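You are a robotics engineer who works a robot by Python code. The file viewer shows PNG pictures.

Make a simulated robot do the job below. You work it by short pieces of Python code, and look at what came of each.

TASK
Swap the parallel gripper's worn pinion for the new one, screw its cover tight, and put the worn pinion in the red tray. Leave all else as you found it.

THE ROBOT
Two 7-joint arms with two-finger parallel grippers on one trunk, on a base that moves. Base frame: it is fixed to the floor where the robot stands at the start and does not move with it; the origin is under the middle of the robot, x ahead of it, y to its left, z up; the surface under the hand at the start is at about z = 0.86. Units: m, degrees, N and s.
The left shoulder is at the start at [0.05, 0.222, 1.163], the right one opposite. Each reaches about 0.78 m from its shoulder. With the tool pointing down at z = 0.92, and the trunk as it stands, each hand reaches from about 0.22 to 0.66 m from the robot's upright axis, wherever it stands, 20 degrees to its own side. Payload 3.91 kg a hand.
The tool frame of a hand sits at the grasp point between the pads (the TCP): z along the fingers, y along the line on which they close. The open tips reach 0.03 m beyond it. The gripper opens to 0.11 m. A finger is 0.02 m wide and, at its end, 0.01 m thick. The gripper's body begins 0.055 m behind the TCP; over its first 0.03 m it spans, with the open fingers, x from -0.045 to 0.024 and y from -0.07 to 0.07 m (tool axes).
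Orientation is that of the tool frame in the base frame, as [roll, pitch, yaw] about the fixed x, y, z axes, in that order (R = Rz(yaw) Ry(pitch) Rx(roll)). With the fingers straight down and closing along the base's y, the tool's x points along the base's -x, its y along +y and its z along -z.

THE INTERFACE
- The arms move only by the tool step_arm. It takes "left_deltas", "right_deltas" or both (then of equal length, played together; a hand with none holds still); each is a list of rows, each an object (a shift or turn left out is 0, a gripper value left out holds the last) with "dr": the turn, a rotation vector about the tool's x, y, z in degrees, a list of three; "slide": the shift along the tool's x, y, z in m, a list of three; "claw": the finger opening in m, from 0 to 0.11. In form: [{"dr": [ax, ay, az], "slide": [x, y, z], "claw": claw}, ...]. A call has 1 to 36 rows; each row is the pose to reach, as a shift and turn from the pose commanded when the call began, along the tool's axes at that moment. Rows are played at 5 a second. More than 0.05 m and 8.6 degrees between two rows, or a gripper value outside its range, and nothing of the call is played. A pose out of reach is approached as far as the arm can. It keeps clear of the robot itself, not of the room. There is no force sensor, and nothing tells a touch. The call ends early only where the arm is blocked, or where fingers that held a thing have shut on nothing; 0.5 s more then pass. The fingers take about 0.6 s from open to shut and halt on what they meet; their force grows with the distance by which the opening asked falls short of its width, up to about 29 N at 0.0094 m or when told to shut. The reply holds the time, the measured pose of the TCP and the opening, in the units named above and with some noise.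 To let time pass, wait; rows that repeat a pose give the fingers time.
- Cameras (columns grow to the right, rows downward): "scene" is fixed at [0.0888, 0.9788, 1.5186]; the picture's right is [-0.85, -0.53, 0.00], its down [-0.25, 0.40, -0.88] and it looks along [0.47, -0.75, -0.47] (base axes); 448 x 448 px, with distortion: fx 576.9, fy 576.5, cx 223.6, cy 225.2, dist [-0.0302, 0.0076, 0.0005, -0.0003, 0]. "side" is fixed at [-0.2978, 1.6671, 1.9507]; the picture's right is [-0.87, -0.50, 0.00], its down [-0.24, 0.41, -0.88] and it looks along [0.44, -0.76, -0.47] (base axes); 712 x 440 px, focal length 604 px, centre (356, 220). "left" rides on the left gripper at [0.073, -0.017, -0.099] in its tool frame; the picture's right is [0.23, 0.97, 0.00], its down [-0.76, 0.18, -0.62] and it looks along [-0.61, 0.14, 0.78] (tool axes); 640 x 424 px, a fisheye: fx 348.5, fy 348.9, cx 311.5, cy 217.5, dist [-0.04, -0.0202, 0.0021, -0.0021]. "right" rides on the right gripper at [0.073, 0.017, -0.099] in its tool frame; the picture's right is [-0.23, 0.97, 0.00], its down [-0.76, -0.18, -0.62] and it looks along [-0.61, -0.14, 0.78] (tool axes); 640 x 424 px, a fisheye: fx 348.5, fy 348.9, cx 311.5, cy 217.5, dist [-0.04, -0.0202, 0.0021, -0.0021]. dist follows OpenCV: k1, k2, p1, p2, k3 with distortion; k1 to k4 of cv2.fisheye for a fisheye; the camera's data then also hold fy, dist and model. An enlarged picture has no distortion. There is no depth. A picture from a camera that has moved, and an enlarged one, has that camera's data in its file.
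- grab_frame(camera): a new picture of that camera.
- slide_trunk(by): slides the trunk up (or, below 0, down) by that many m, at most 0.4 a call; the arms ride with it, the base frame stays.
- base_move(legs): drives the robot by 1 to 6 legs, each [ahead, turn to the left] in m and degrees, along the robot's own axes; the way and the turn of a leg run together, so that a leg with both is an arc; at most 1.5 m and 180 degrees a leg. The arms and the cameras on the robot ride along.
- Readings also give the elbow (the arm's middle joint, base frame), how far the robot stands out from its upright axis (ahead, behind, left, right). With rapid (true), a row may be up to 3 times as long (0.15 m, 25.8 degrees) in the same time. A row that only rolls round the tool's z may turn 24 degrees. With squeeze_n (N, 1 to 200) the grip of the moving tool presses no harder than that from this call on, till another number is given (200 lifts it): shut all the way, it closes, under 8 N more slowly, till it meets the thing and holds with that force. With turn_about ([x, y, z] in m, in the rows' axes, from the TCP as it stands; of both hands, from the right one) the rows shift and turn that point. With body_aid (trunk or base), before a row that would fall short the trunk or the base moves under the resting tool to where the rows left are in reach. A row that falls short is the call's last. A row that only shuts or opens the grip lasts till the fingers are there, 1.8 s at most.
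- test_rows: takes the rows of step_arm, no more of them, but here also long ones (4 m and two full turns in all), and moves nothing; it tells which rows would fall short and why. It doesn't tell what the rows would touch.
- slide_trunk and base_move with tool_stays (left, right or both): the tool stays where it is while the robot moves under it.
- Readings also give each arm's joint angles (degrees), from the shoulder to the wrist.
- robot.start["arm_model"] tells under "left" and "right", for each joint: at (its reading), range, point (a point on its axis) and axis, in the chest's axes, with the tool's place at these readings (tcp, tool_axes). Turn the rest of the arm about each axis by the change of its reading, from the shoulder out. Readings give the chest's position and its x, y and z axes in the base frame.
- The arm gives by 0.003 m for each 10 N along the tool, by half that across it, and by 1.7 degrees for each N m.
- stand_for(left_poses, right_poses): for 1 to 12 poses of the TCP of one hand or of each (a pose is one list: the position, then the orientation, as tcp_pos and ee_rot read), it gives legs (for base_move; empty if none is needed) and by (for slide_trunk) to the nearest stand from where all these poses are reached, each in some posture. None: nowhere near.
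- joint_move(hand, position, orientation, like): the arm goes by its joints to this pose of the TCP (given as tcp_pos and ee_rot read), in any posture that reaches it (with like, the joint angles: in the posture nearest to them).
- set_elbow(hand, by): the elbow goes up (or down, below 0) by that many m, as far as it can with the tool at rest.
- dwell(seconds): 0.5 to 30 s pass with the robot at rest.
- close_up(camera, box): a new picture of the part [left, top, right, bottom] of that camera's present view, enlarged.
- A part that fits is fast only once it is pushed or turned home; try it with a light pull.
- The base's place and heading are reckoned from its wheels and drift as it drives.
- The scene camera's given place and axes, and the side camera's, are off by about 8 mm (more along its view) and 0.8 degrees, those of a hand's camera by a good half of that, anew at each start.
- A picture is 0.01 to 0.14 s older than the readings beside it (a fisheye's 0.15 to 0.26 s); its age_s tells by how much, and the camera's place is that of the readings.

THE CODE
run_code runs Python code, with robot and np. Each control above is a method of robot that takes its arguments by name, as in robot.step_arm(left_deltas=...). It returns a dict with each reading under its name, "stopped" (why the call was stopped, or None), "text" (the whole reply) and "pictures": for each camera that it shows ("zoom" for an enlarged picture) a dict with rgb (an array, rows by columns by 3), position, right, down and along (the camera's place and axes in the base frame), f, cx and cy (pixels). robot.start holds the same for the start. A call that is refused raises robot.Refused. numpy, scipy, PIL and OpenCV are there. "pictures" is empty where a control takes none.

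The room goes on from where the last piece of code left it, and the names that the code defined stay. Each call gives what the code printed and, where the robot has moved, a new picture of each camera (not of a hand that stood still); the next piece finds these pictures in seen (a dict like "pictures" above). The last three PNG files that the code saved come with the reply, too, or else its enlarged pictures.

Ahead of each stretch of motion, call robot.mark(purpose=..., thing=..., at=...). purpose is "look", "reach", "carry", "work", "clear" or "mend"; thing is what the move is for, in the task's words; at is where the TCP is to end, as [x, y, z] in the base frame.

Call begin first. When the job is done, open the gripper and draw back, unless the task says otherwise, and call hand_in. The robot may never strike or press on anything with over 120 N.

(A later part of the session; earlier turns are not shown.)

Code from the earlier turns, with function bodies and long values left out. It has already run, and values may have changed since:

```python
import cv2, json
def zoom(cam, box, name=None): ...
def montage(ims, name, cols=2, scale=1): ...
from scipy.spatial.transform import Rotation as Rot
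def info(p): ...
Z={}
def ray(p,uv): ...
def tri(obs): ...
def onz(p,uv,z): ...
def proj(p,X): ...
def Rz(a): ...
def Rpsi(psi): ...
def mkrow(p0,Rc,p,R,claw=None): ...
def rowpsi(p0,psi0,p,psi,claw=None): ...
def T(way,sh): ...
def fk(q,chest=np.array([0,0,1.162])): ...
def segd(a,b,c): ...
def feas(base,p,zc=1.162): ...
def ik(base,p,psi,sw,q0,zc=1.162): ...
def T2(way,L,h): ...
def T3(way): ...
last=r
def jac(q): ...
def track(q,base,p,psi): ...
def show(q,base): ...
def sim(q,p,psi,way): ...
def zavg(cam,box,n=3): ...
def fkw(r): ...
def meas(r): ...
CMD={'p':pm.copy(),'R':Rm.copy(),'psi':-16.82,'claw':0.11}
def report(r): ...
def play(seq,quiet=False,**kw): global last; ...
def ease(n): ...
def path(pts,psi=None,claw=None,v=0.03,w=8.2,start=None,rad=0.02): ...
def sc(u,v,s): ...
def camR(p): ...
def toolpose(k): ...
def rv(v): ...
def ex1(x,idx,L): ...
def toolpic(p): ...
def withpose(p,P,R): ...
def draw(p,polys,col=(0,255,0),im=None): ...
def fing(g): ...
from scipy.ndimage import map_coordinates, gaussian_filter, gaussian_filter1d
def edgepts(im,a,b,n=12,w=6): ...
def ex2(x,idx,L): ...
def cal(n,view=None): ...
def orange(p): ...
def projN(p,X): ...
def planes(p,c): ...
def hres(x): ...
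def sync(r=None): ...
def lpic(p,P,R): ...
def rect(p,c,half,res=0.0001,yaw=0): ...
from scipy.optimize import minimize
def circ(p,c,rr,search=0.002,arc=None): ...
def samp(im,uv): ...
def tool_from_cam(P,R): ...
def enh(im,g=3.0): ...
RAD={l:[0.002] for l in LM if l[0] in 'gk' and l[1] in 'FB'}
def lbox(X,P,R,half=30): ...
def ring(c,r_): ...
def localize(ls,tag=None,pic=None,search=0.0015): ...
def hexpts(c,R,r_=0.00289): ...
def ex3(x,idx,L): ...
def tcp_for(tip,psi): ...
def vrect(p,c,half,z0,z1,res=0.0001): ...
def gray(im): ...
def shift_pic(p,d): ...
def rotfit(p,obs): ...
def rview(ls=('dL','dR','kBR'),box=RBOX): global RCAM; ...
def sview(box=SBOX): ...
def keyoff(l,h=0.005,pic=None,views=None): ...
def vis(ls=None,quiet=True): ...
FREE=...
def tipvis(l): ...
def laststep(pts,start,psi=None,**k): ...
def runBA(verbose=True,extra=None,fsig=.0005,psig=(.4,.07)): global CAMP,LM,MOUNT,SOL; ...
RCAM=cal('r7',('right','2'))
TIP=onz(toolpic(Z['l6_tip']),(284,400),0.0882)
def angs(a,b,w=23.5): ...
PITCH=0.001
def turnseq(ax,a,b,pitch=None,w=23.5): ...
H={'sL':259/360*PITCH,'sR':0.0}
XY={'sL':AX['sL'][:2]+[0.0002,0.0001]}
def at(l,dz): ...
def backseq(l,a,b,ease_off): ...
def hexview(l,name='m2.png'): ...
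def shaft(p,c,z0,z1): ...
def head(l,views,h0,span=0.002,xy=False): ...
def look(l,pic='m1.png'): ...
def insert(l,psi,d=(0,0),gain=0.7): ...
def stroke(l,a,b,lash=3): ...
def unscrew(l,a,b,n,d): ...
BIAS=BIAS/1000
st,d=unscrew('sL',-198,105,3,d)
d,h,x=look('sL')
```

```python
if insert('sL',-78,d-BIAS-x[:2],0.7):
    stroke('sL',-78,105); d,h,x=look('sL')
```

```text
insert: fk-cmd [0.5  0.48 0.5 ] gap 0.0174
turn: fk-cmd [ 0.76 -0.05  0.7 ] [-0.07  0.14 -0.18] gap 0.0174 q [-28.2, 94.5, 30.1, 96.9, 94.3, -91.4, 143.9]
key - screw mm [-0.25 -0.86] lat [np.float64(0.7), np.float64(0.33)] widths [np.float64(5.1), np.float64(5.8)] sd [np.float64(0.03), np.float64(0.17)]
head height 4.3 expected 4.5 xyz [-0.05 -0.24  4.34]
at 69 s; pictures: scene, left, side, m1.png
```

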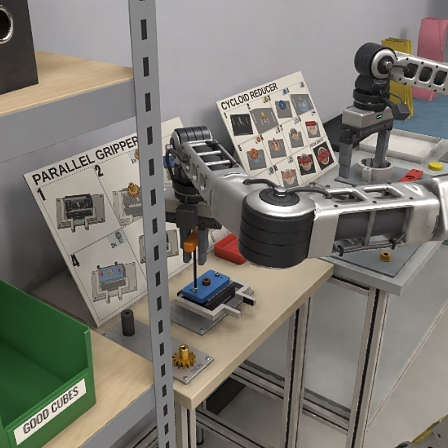

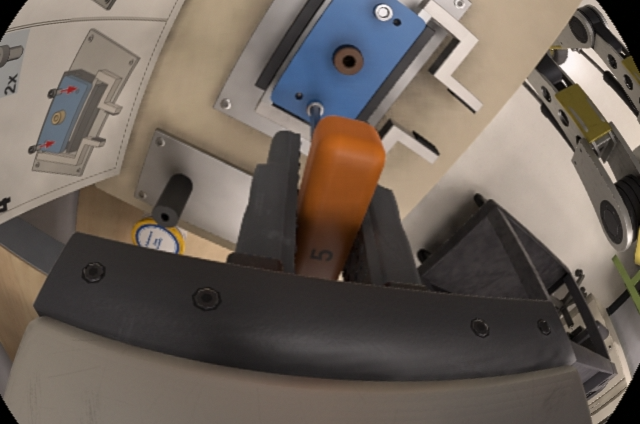

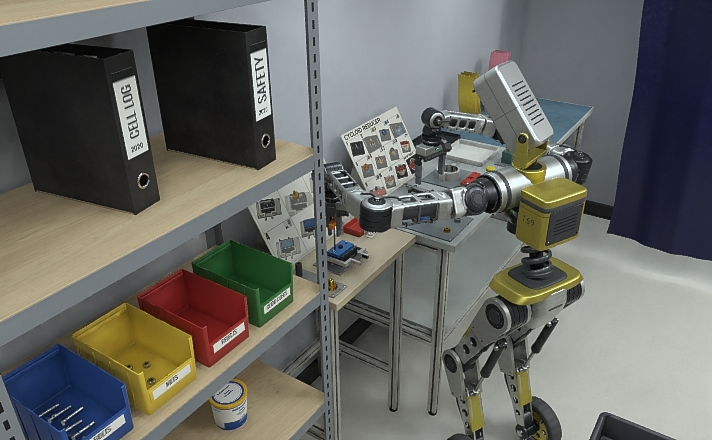

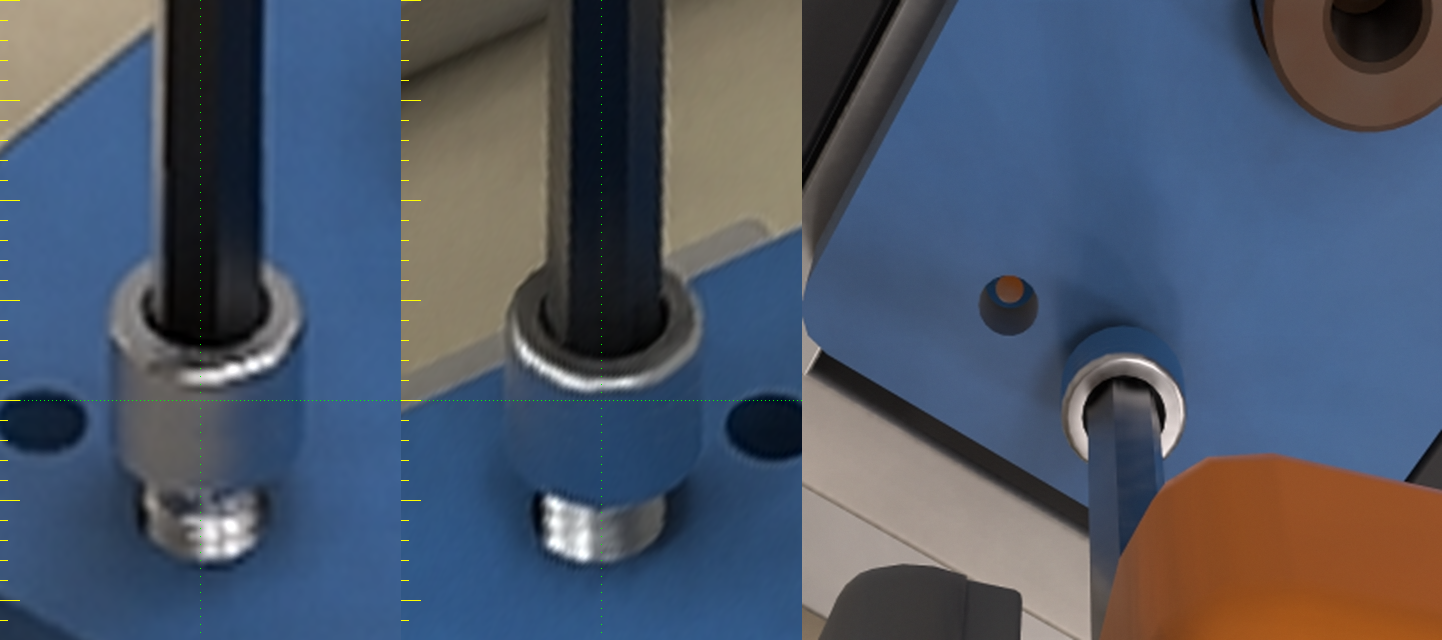

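```python
H['sL']=0.004; HEXL=102
XY['sR']=LM['sR'][:2]+(XY['sL']-LM['sL'][:2]); print((XY['sL']-LM['sL'][:2])*1000)
def Tn(way): print(robot.test_rows(left_deltas=[rowpsi(CMD['p'],CMD['psi'],p,a) for p,a in way])['text'])
q=sim(last['left_joint angles'],CMD['p'],105,[(tcp_for(at('sR',0.002),-214),-214)])
psi0=-214 if q[6]>-165.5 else -154; print(psi0)
def hop(l1,l2,a,b,ease_off):
    top=max(at(l1,0)[2],at(l2,0)[2],0.9145)+0.008
    A=at(l1,0); A[2]=top; B=at(l2,0); B[2]=top
    s=[(tcp_for(at(l1,z),a+ease_off),a+ease_off,None) for z in (-0.002,0.002,0.006)]
    t=angs(a+ease_off,b); 
    for x in t:
        u=(x-a-ease_off)/(b-a-ease_off); u=u*u*(3-2*u); s.append((tcp_for(A+(B-A)*u,x),x,None))
    z=top-at(l2,0)[2]
    return s+[(tcp_for(at(l2,k),b),b,None) for k in (0.55*z,0.0028,0.0025)]
def playr(seq,**k):
    try: return play(seq,**k)
    except robot.Refused as e: print('refused:',e); return play(seq,rapid=True,**k)
robot.mark(purpose='carry',thing='hex key to the right cover screw',at=tcp_for(at('sR',0.0025),psi0).tolist())
r=playr(hop('sL','sR',105,psi0,-2))
RBOX=[578,88,636,146]
def rview(ls=('dL','dR','kBR'),box=RBOX):
    global RCAM
    p=withpose(zoom('right',box),RCAM['position'],camR(RCAM)); ob=[]
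    for l in ls:
        uv,c,rr,sco=circ(p,LM[l],RAD[l],0.0017)
        if abs(rr[0]-RAD[l][0]*1000)<0.25 and sco>5.2: ob.append((LM[l],uv))
    p,e=rotfit(p,ob)
    if len(ob)<2 or np.abs(e).max()>1.5: print('right view residual',np.round(e,1))
    else: RCAM=p
    return p
d,h,x=look('sR'); hexview('sR')
Pt,Rt=vis(); print('tip',(Pt+Rt@TIP-LM['sR'])*1000)
```

```text
[-0.3766 -0.2738]
[0.6153 0.166  1.0018] -214 [ -40.  105.   37.  101.  101.  -84. -165.] [0.4139 0.3707 1.2198] 0.129 0.121
-214
refused: row 6 steps farther than a row can; nothing moved
t 73.6 cmd [0.6153 0.166  1.0023] -214 | fk-cmd mm [-0.23 -0.21  0.24] deg [ 0.24 -0.11  0.19] | read-cmd [ 0.5 -0.5  0.4] gap 0.0174
   q [-42.1, 104.7, 39.4, 100.6, 99.8, -84.6, -164.1] elbow [0.4143, 0.3661, 1.2168] chest [0.0579, -0.0083, 1.1612] trunk [-0.404, 0.078] stopped: None
key - screw mm [ 0.17 -0.55] lat [np.float64(0.15), np.float64(0.5)] widths [np.float64(5.0), np.float64(5.5)] sd [np.float64(0.04), np.float64(0.12)]
head height 0.28 expected 0.0 xyz [ 0.   -0.08  0.23]
 visual - fk [ 0.41  0.05  1.38 -0.06 -0.05 -0.1 ] res [ 1.1  0.3 -0.1 -0.5  0.4 -0.4 -0.5 -0.2 -0.8  0.6]
tip [ 0.0487 -0.1511  4.1301]
at 74 s; pictures: scene, left, side, m1.png, m2.png
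```

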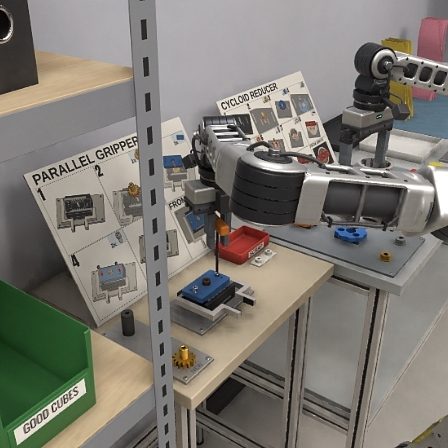

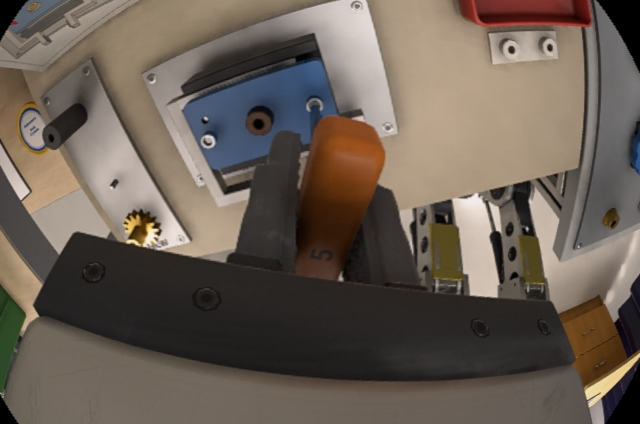

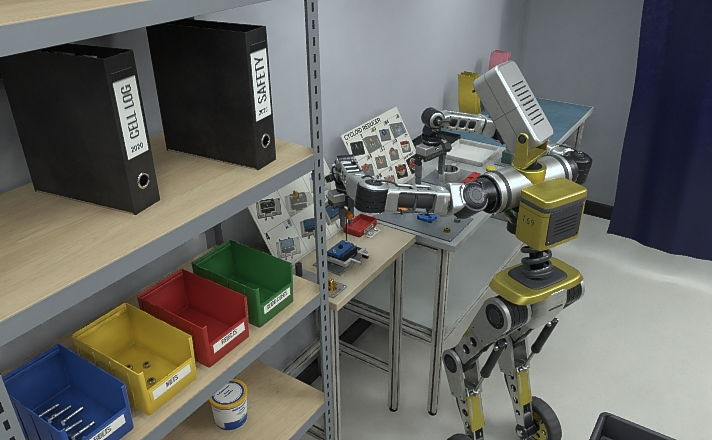

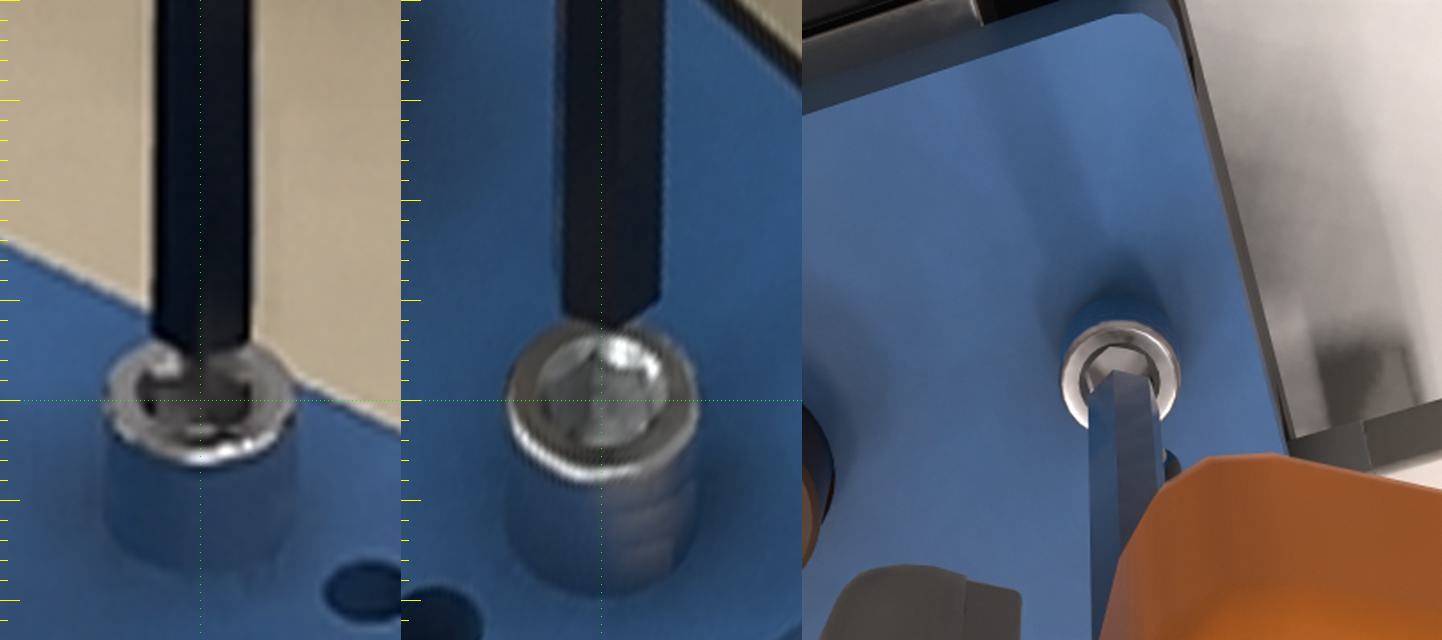

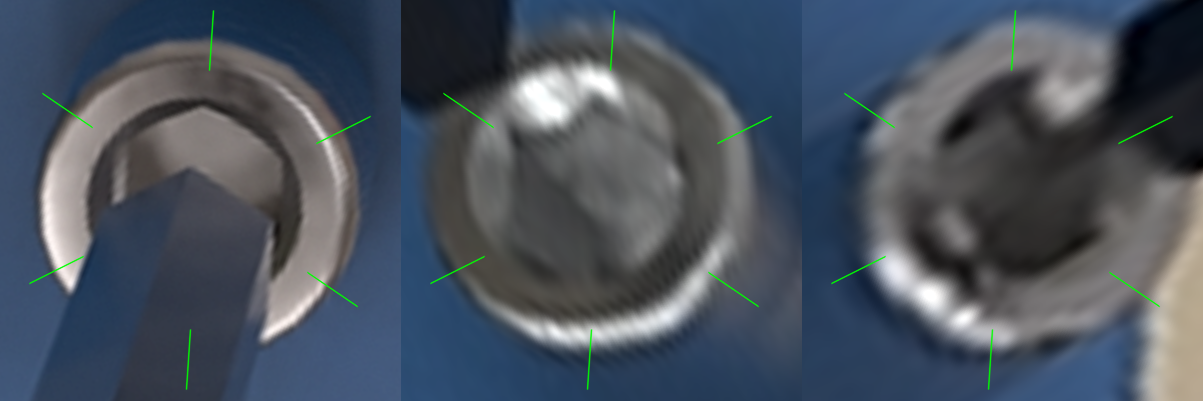

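```python
DZ={'sL':0.0,'sR':-0.0005}
def at(l,dz): return np.array([XY[l][0],XY[l][1],LM[l][2]+H[l]+DZ[l]+dz])
robot.mark(purpose='work',thing='unscrew the right cover screw',at=tcp_for(at('sR',-0.0037),100).tolist())
if insert('sR',-214,d-BIAS,0.6):
    o=tipvis('sR')
    if o[2]<-2.0:
        ax=at('sR',-0.0037); t=[-210,-204,-196]+list(angs(-196,100))
        r=play([(tcp_for(ax+[0,0,(a+214)/360*PITCH],a),a,None) for a in t]); H['sR']+=311/360*PITCH
        print(head('sR',[sview()],H['sR']))
        play(backseq('sR',100,-203,-2))
    d,h,x=look('sR')
```

```text
insert: fk-cmd [-0.03 -0.17  1.11] gap 0.0174
 visual - fk [ 0.29  0.3   0.6  -0.06 -0.01  0.05] res [ 1.2  0.2 -0.3 -0.6  0.7  0.2 -0.5 -0.2 -0.9  0.3]
tip - screw by hand camera [ 0.02  0.14 -2.49] turn [ 0.06 -0.23  0.21]
t 78.7 cmd [0.615  0.1666 0.9965] 100.0 | fk-cmd mm [-0.01 -0.85  0.7 ] deg [ 0.25 -0.28 -0.29] | read-cmd [1.2 0.2 0.7] gap 0.0174
   q [-34.0, 108.3, 27.0, 100.9, 103.1, -79.2, 148.7] elbow [0.4142, 0.3641, 1.2359] chest [0.0577, -0.0083, 1.1618] trunk [-0.404, 0.078] stopped: None
[0.     0.     1.1039]
t 82.7 cmd [0.6152 0.1661 1.0022] -203 | fk-cmd mm [ 0.58 -0.51  0.34] deg [0.01 0.02 0.12] | read-cmd [ 0.5 -0.1  0.9] gap 0.0174
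   q [-42.8, 104.6, 40.2, 100.3, 99.9, -84.7, -153.4] elbow [0.4148, 0.3711, 1.2182] chest [0.0578, -0.0083, 1.1619] trunk [-0.404, 0.078] stopped: None
key - screw mm [ 0.07 -0.68] lat [np.float64(0.3), np.float64(0.53)] widths [np.float64(5.0), np.float64(5.75)] sd [np.float64(0.02), np.float64(0.13)]
head height 1.1 expected 0.86 xyz [ 0.07 -0.06  1.03]
at 83 s; pictures: scene, left, side, m1.png
```

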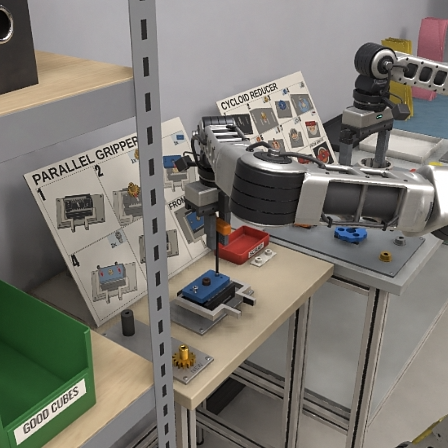

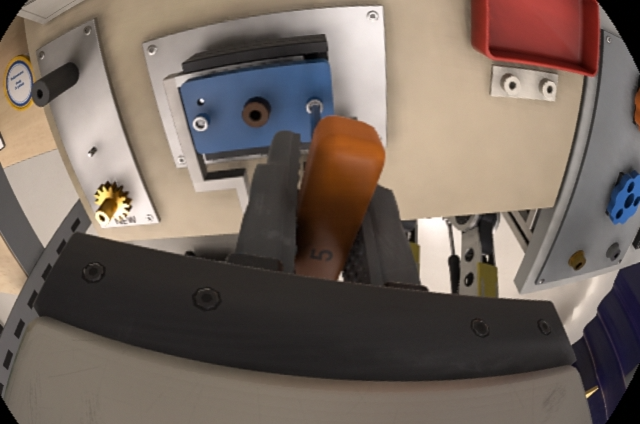

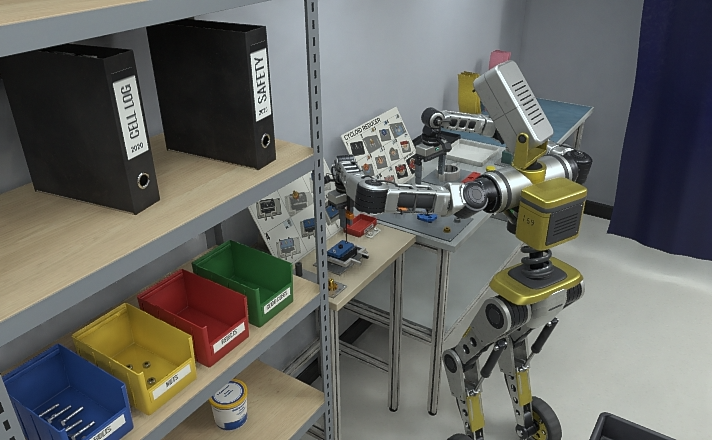

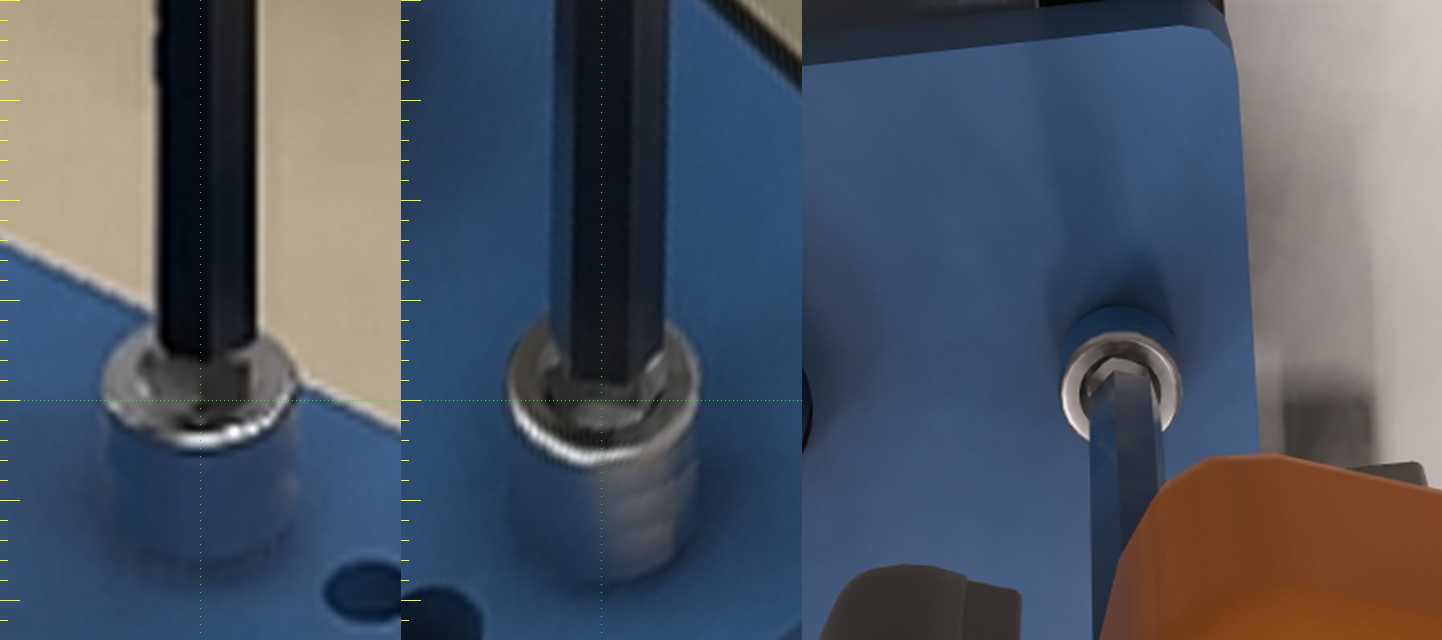

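```python
DZ['sR']=-0.0003
st,d=unscrew('sR',-203,100,3,d); print(st,last['clock'])
if st=='more' and insert('sR',-203,d-BIAS,0.5):
    stroke('sR',-203,108); d,h,x=look('sR')
```

```text
insert: fk-cmd [ 0.28  0.02 -0.  ] gap 0.0174
turn: fk-cmd [ 0.19 -0.49  0.8 ] [-0.01 -0.21 -0.12] gap 0.0174 q [-34.3, 107.7, 27.9, 100.8, 102.9, -79.8, 148.7]
  -> height 1.77 expected 1.7
key - screw mm [-0.84  0.35] lat [np.float64(0.53), np.float64(-0.85)] widths [np.float64(5.15), np.float64(5.8)] sd [np.float64(0.04), np.float64(0.26)]
head height 1.94 expected 1.7 xyz [ 0.01 -0.11  1.89]
insert: fk-cmd [-0.02 -0.31  0.61] gap 0.0174
turn: fk-cmd [-0.11 -0.43  1.02] [ 0.24 -0.35 -0.21] gap 0.0174 q [-34.0, 108.0, 27.6, 100.9, 102.9, -79.8, 148.8]
  -> height 2.56 expected 2.53
key - screw mm [ 0.09 -0.48] lat [np.float64(0.17), np.float64(0.4)] widths [np.float64(5.1), np.float64(5.8)] sd [np.float64(0.05), np.float64(0.23)]
head height 2.77 expected 2.53 xyz [ 0.07 -0.07  2.69]
insert: fk-cmd [ 0.33  0.08 -0.17] gap 0.0174
turn: fk-cmd [0.35 0.45 0.87] [ 0.   -0.24  0.33] gap 0.0174 q [-34.6, 107.3, 28.8, 100.7, 102.6, -80.5, 149.1]
  -> height 3.39 expected 3.36
key - screw mm [-0.78 -0.74] lat [np.float64(1.05), np.float64(-0.05)] widths [np.float64(4.95), np.float64(5.8)] sd [np.float64(0.06), np.float64(0.1)]
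head height 3.56 expected 3.36 xyz [ 0.06 -0.02  3.53]
more 107.8
insert: fk-cmd [0.15 0.53 0.88] gap 0.0174
turn: fk-cmd [-0.19 -0.15  1.01] [0.1  0.04 0.22] gap 0.0174 q [-34.5, 107.7, 28.6, 100.5, 103.1, -80.6, 156.9]
key - screw mm [-0.24  0.11] lat [np.float64(0.15), np.float64(-0.25)] widths [np.float64(5.65), np.float64(5.8)] sd [np.float64(0.3), np.float64(0.19)]
head height 3.98 expected 4.22 xyz [-0.19  0.31  4.22]
at 112 s; pictures: scene, left, side, m1.png
```

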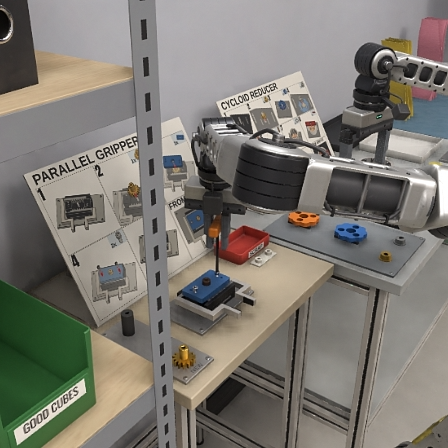

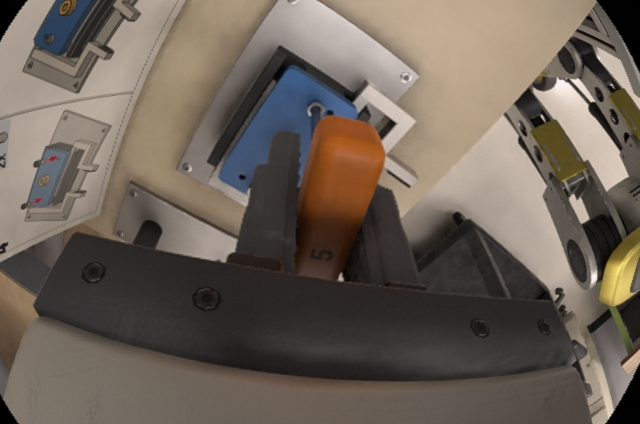

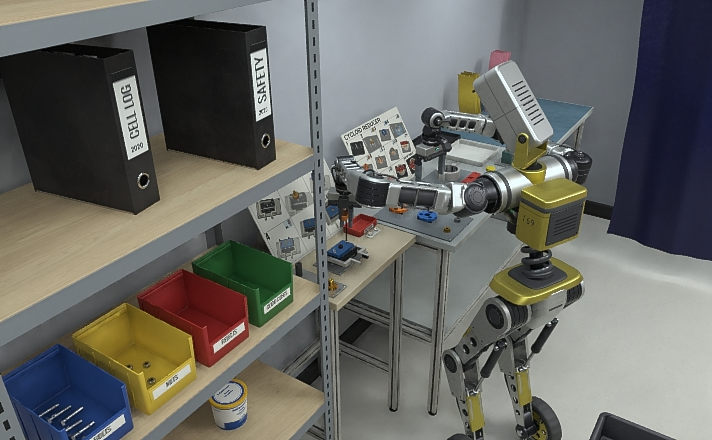

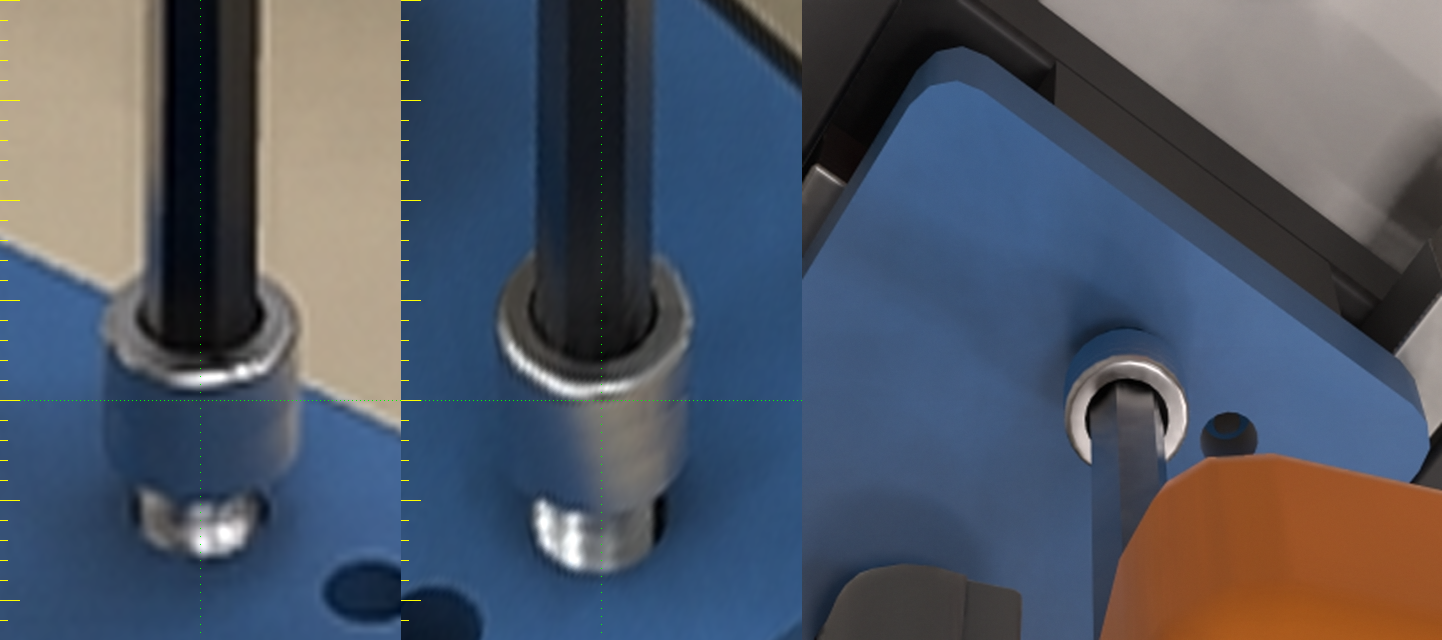

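```python
H['sR']=0.004; HEXR=105
def soft(seq):
    """ease out: finish with a very small last step, so the pictures show the hand at rest"""
    a,b=seq[-2] if len(seq)>1 else (CMD['p'],CMD['psi'],None),seq[-1]
    return seq[:-1]+[(b[0]+(a[0]-b[0])*0.06,b[1]+(a[1]-b[1])*0.06,b[2]),b]
OFF=np.array([-0.0003,-0.0001,0])
B=tcp_for(LM['hold']+OFF+[0,0,0.004],86); A=tcp_for(at('sR',0.004),106)
robot.mark(purpose='carry',thing='hex key back to its holder',at=tcp_for([LM['hold'][0],LM['hold'][1],0.866],86).tolist())
seq=[(tcp_for(at('sR',z),106),106,None) for z in (-0.002,0.001,0.004)]
seq+=soft(path([A+[0,0,0.018],[B[0],B[1],A[2]+0.018],B],psi=86,start=(A,106,0),v=0.028,rad=0.015))
r=play(seq)
o=tipvis('hold')
sp=sview([88,265,162,339]); print(shaft(sp,LM['hold'],0.918,0.945))
montage([zoom('left',[280,65,350,135])['rgb'],sp['rgb'],sview()['rgb']],'m1.png',cols=3)
```

```text
t 115.4 cmd [0.6814 0.3561 1.0018] 86.0 | fk-cmd mm [-1.36  0.12 -0.45] deg [ 0.15  0.06 -0.06] | read-cmd [-0.8  0.1 -1.1] gap 0.0174
   q [-31.6, 98.2, 27.2, 67.4, 98.1, -88.5, 97.2] elbow [0.3974, 0.3928, 1.195] chest [0.0569, -0.0086, 1.1613] trunk [-0.404, 0.078] stopped: None
 visual - fk [ 0.26  0.39 -0.13  0.18 -0.05  0.05] res [-0.5  0.2 -0.2 -0.6  0.4  0.4  0.4 -0.3 -0.3  0.4]
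tip - screw by hand camera [-1.42  0.91  3.42] turn [ 0.33  0.01 -0.01]
(array([-0.7306, -0.6828,  0.    ]), np.float64(0.0013499999999999996), np.float64(5.65), np.float64(0.00023297571965853707))
at 115 s; pictures: scene, left, side, m1.png
```

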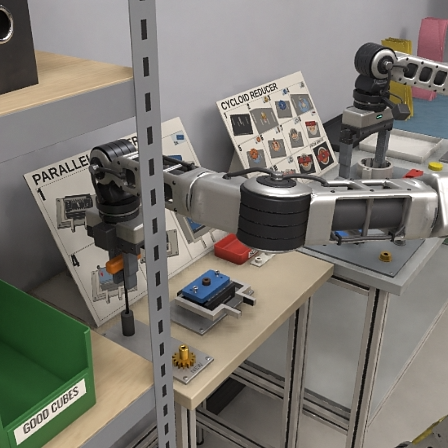

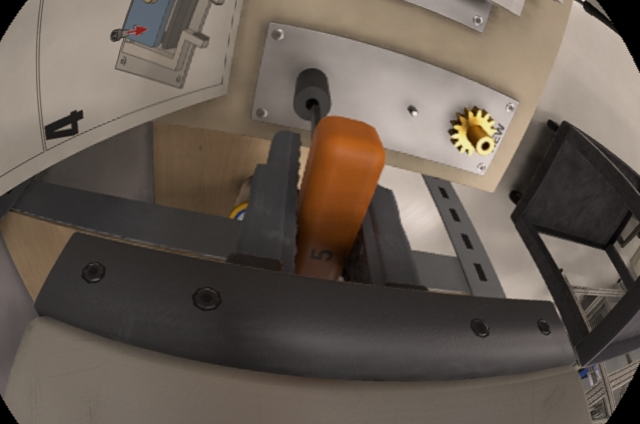

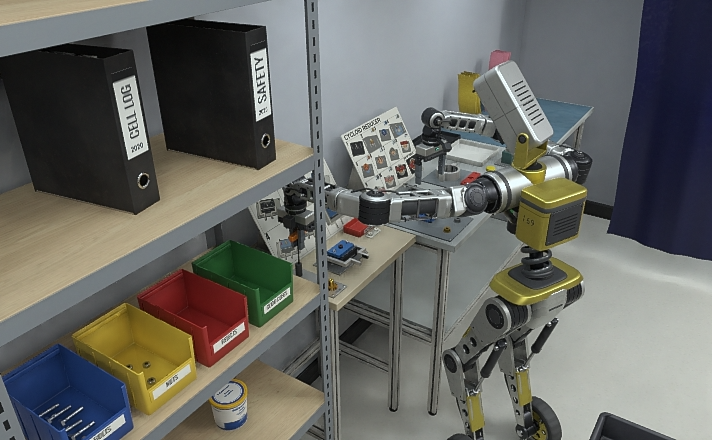

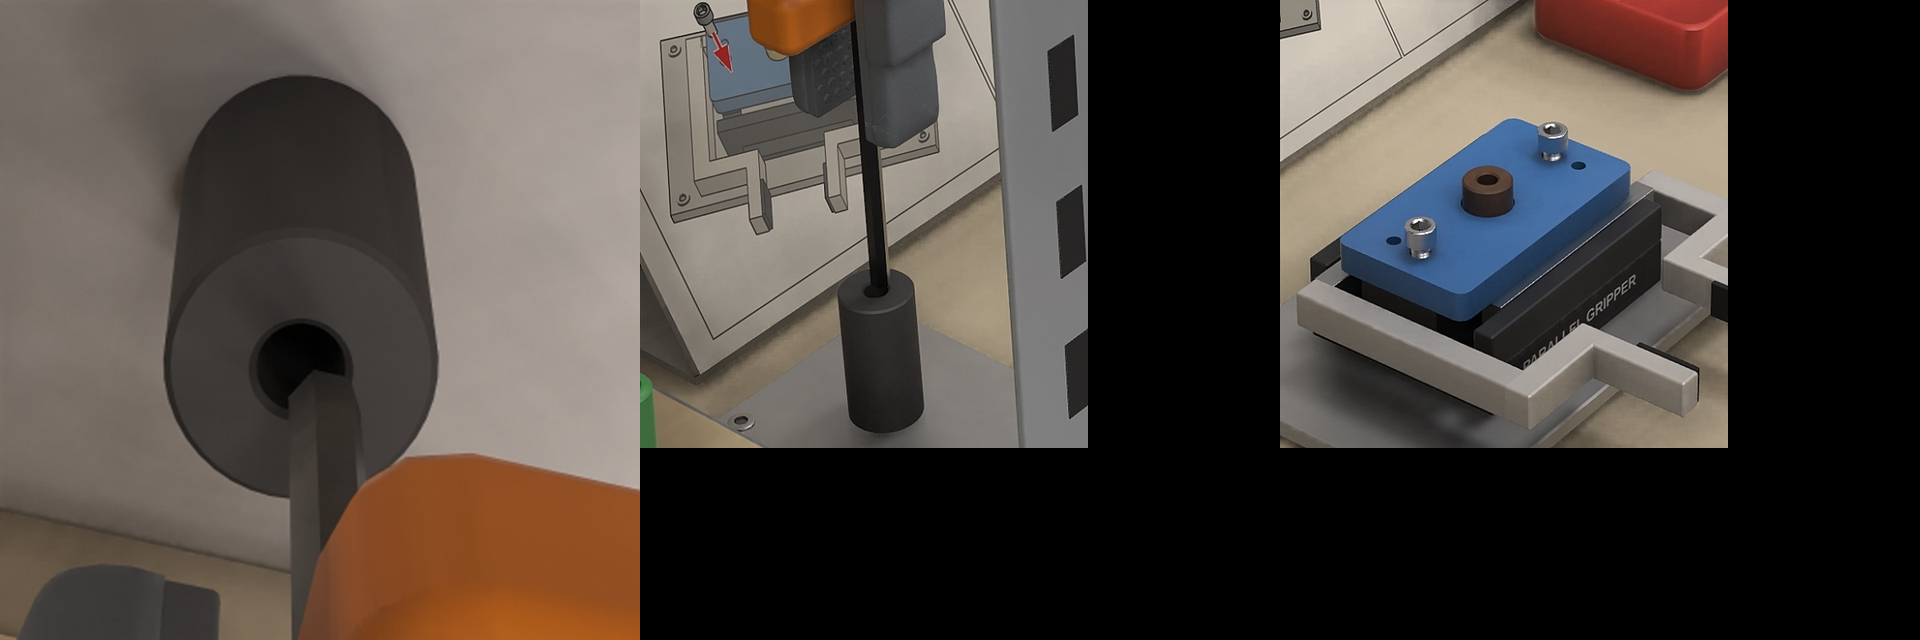

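```python
p1=CMD['p']+[0.0021,-0.0009,0]
r=play([(p1-[0,0,z],86,None) for z in (0.0005,0.002,0.004,0.007,0.0072)])
o=tipvis('hold'); sp=sview([88,265,162,339]); print(shaft(sp,LM['hold'],0.918,0.94))
montage([zoom('left',[280,65,350,135])['rgb'],sp['rgb']],'m1.png',cols=2)
```

```text
t 116.6 cmd [0.6835 0.3552 0.9946] 86 | fk-cmd mm [-0.71 -0.41 -0.45] deg [ 0.29  0.17 -0.13] | read-cmd [ 1.  -0.7 -1.3] gap 0.0174
   q [-33.8, 99.3, 26.7, 66.7, 99.8, -86.5, 96.9] elbow [0.3976, 0.386, 1.1979] chest [0.0569, -0.0086, 1.1613] trunk [-0.404, 0.078] stopped: None
 visual - fk [ 0.06  0.25  0.73  0.04 -0.02 -0.01] res [ 0.1  0.4  0.  -0.2  0.2 -0.1  0.2 -0.3 -0.5  0.5]
tip - screw by hand camera [ 0.92 -0.65 -2.92] turn [ 0.33  0.15 -0.14]
(array([-0.7306, -0.6828,  0.    ]), np.float64(-9.99999999999994e-05), np.float64(5.6000000000000005), np.float64(0.00012893677271447703))
at 117 s; pictures: scene, left, side, m1.png
```

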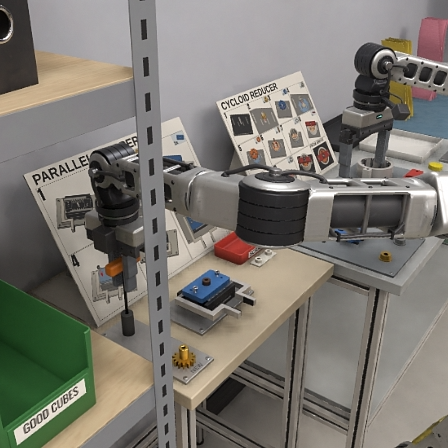

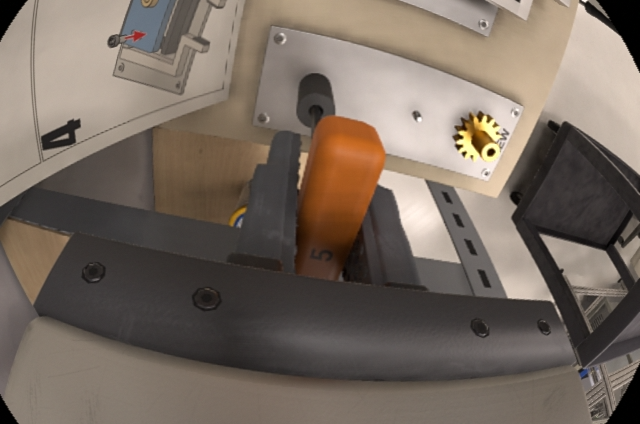

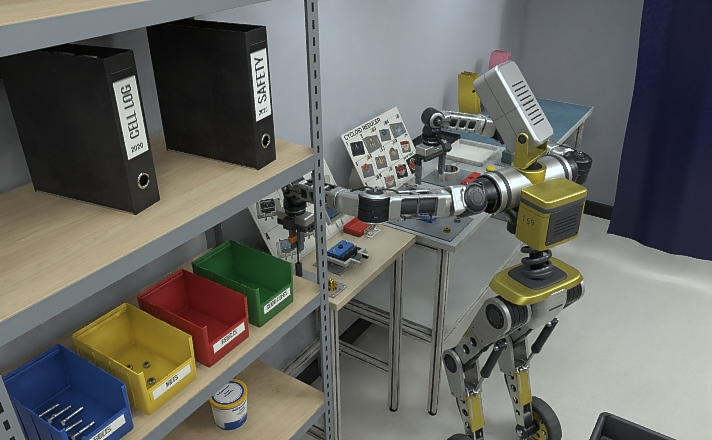

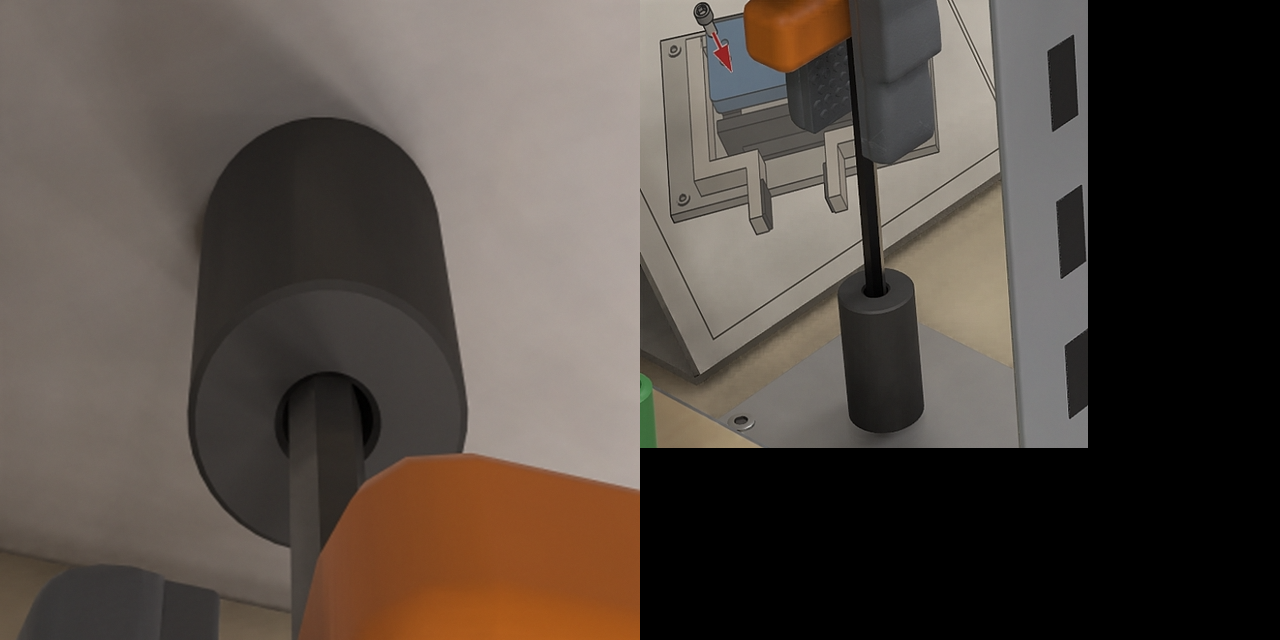

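```python
p1=np.array([CMD['p'][0]-0.0003,CMD['p'][1]+0.0007,0.9538])
r=play(path([p1],v=0.012))
if (meas(r)[0]-CMD['p'])[2]<0.002:
    robot.mark(purpose='clear',thing='hex key',at=(p1+[0,0,0.07]).tolist())
    KEYPUT=p1.copy(); r=play([(p1,86,0.045)])
Z['s_keyback']=zavg('scene',[88,255,162,329])
cc=(LM['dL']+LM['dR'])/2; print(cc)
ims=[rect(cal('l2_grip'),cc,0.055,0.0002,-4.3)]
im=ims[0]; im[275,::5]=(0,255,0); im[::5,275]=(0,255,0)
Rk=Rz(-4.3)
def box(c,a,b,R=Rk): return [c+R@np.array([x*a,y*b,0]) for x,y in ((1,1),(1,-1),(-1,-1),(-1,1),(1,1))]
def up(p,s): q=dict(p); q['rgb']=cv2.resize(p['rgb'],None,fx=s,fy=s,interpolation=cv2.INTER_CUBIC); q['f']=p['f']*s; q['cx']=(p['cx']+.5)*s-.5; q['cy']=(p['cy']+.5)*s-.5; return q
ims.append(Z['s_keyback']['rgb']); montage(ims,'m1.png')
a=draw(up(cal('Rs_grip'),2),[box(cc,0.024,0.044),box(cc-[0,0,0.012],0.024,0.044)])
kc=(LM['kFL']+LM['kBR'])/2
b=draw(up(cal('Rs_new'),2),[box(np.r_[kc[:2],0.8655],0.099,0.0365),box(np.r_[kc[:2],0.8605],0.099,0.0365)])
montage([a,b],'m2.png')
```

```text
t 118.1 cmd [0.6832 0.3559 0.9538] 86.0 | fk-cmd mm [-0.06  0.08  0.39] deg [ 0.18  0.09 -0.09] | read-cmd [-0.1 -1.3  0.1] gap 0.0174
   q [-40.0, 99.5, 25.1, 66.5, 102.8, -79.2, 96.3] elbow [0.4057, 0.386, 1.1936] chest [0.0568, -0.0087, 1.1613] trunk [-0.404, 0.078] stopped: None
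t 118.6 cmd [0.6832 0.3559 0.9538] 86 | fk-cmd mm [-0.22 -0.45  0.28] deg [ 0.17  0.11 -0.18] | read-cmd [-0.2 -1.3  0. ] gap 0.0451
   q [-40.0, 99.5, 25.1, 66.6, 102.8, -79.2, 96.3] elbow [0.4057, 0.386, 1.1936] chest [0.0568, -0.0087, 1.1613] trunk [-0.404, 0.078] stopped: None
[0.6187 0.2006 0.9061]
at 119 s; pictures: scene, left, side, m1.png, m2.png
```

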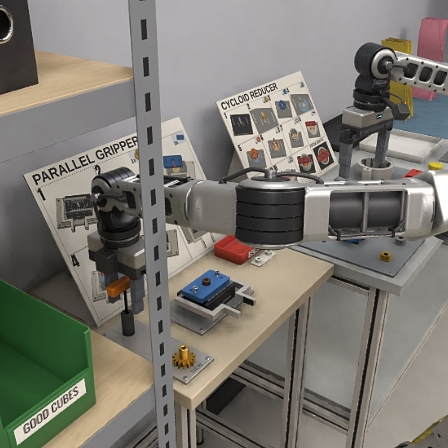

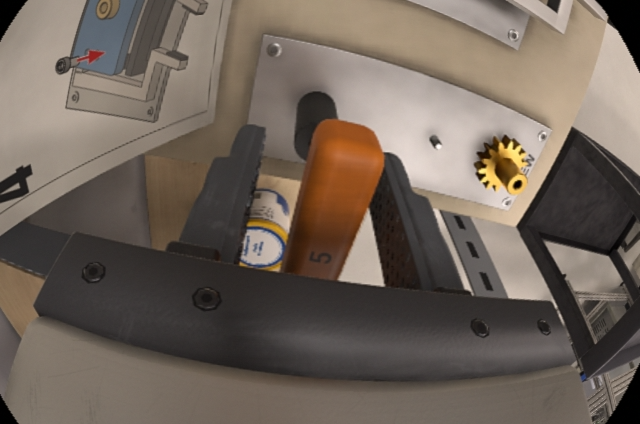

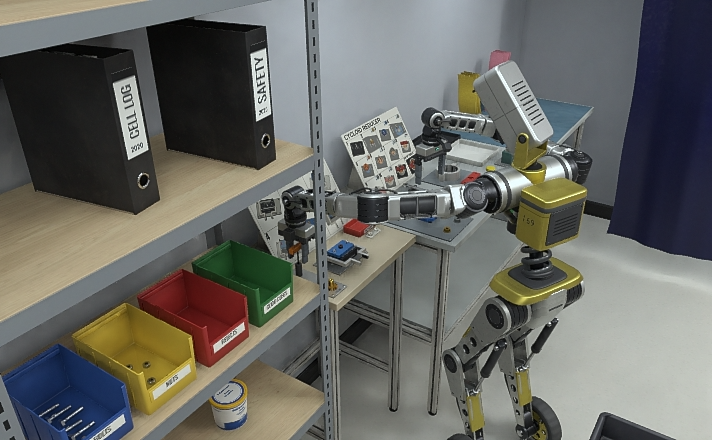

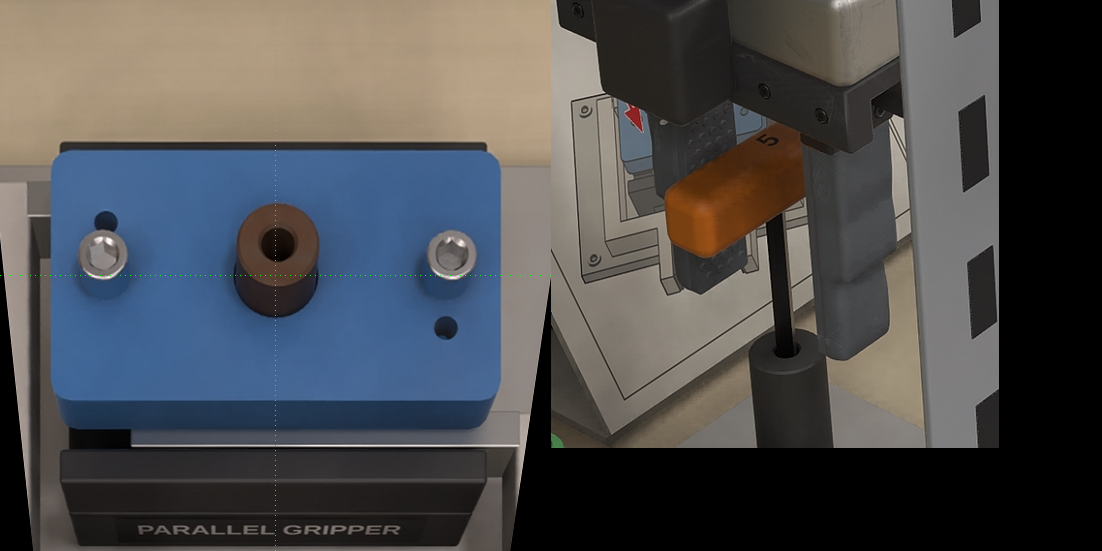

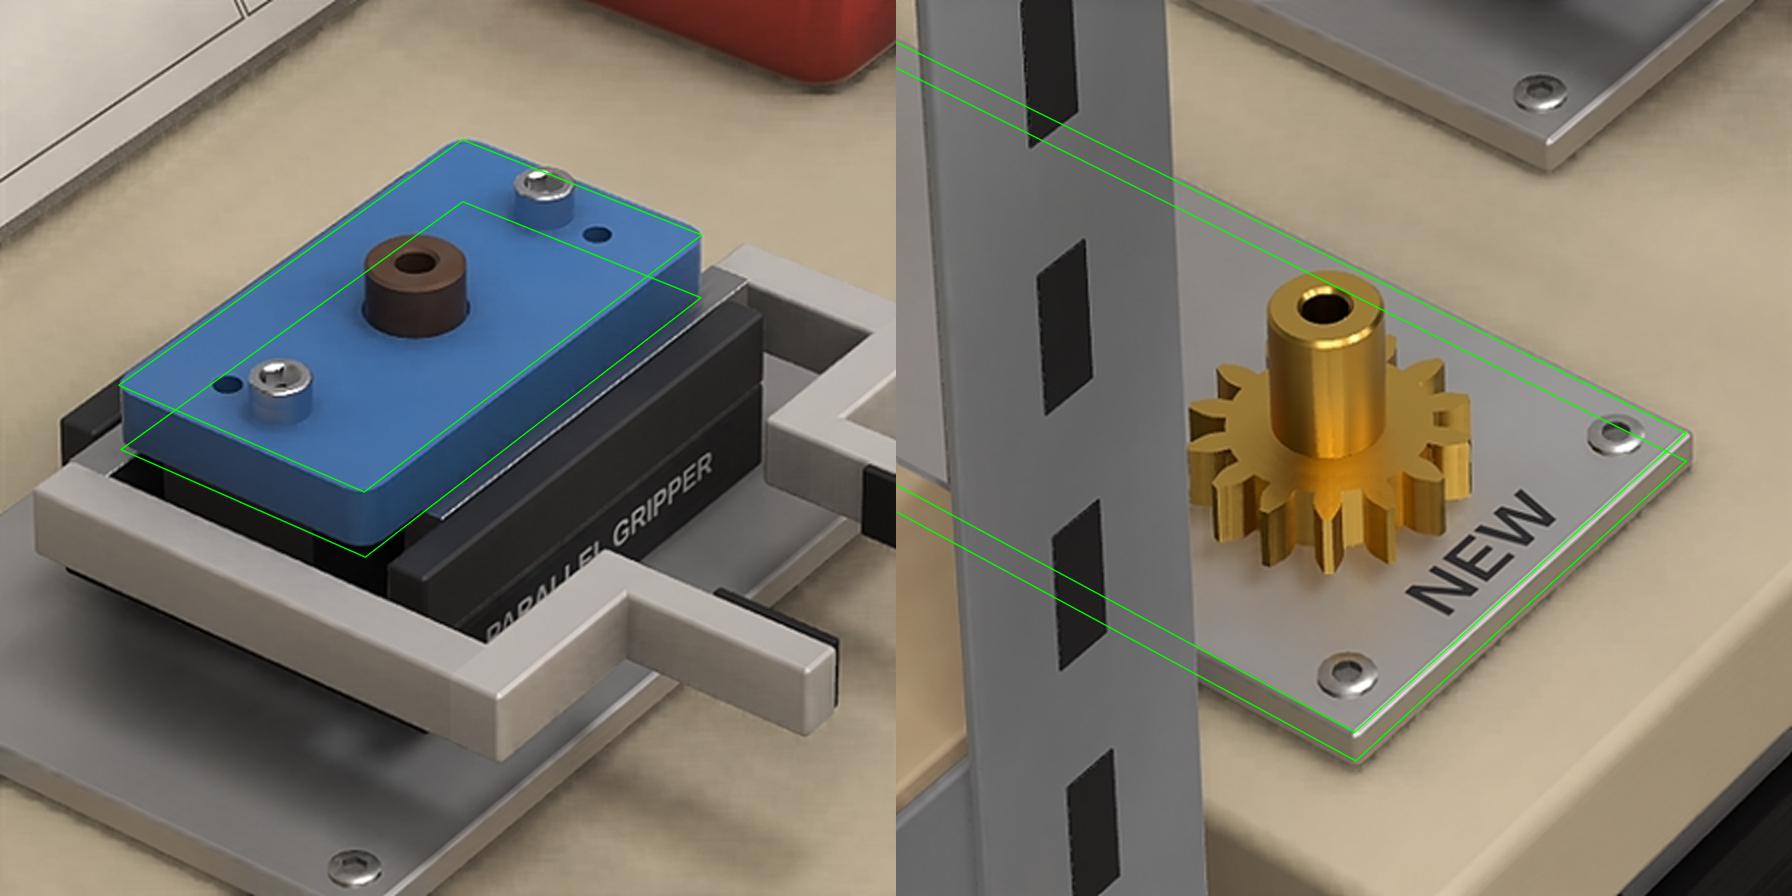

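```python
CC=(LM['dL']+LM['dR'])/2; GC=np.array([CC[0],CC[1],0.9265])+OFF
robot.mark(purpose='reach',thing='cover',at=GC.tolist())
w1_=CMD['p']+Rz(86)@[-0.062,0,0]+[0,0,0.02]
seq=soft(path([w1_,[GC[0],GC[1],0.968],GC],psi=85.7,claw=0.075,v=0.025,rad=0.018))
n=len(seq); seq=[(p,a,min(0.075,0.045+0.03*2*(i+1)/n)) for i,(p,a,c) in enumerate(seq)]
r=play(seq)
FREE_KEY=FREE.copy()
Pt,Rt=localize(['gFR','gBR','gBL','dL','dR']); print('tcp - cover',(Pt+Rt@[0,0,0.025]-CC)*1000,Rot.from_matrix(Rt@Rpsi(85.7).T).as_rotvec(degrees=True))
montage([zoom('left',[190,20,450,280])['rgb'],sview()['rgb'],zoom('right',RBOX)['rgb']],'m1.png',cols=3)
```

```text
t 121.2 cmd [0.6184 0.2005 0.9265] 85.7 | fk-cmd mm [ 0.21  0.33 -0.81] deg [-0.06  0.11 -0.28] | read-cmd [-0.3 -0.  -0.5] gap 0.0752
   q [-41.5, 102.8, 24.6, 98.5, 97.4, -71.4, 129.7] elbow [0.4113, 0.3763, 1.2067] chest [0.0568, -0.0087, 1.1616] trunk [-0.404, 0.078] stopped: None
   gFR [0.24 0.46] [2.06] 16.0 ;   gBL [-0.25 -0.51] [2.05] 8.1 ;   dL [-0.15 -0.79] [2.34] 10.3 ;   dR [ 0.19 -0.03] [2.34] 10.1 ;
 visual - fk [ 0.09 -0.27  1.13 -0.09 -0.04  0.06] res [-0.8 -0.4  0.8 -1.  -1.4  1.5  1.2 -0. ]
tcp - cover [-0.0335 -0.1027 -4.2374] [-0.1467  0.073  -0.2252]
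at 121 s; pictures: scene, left, side, m1.png
```

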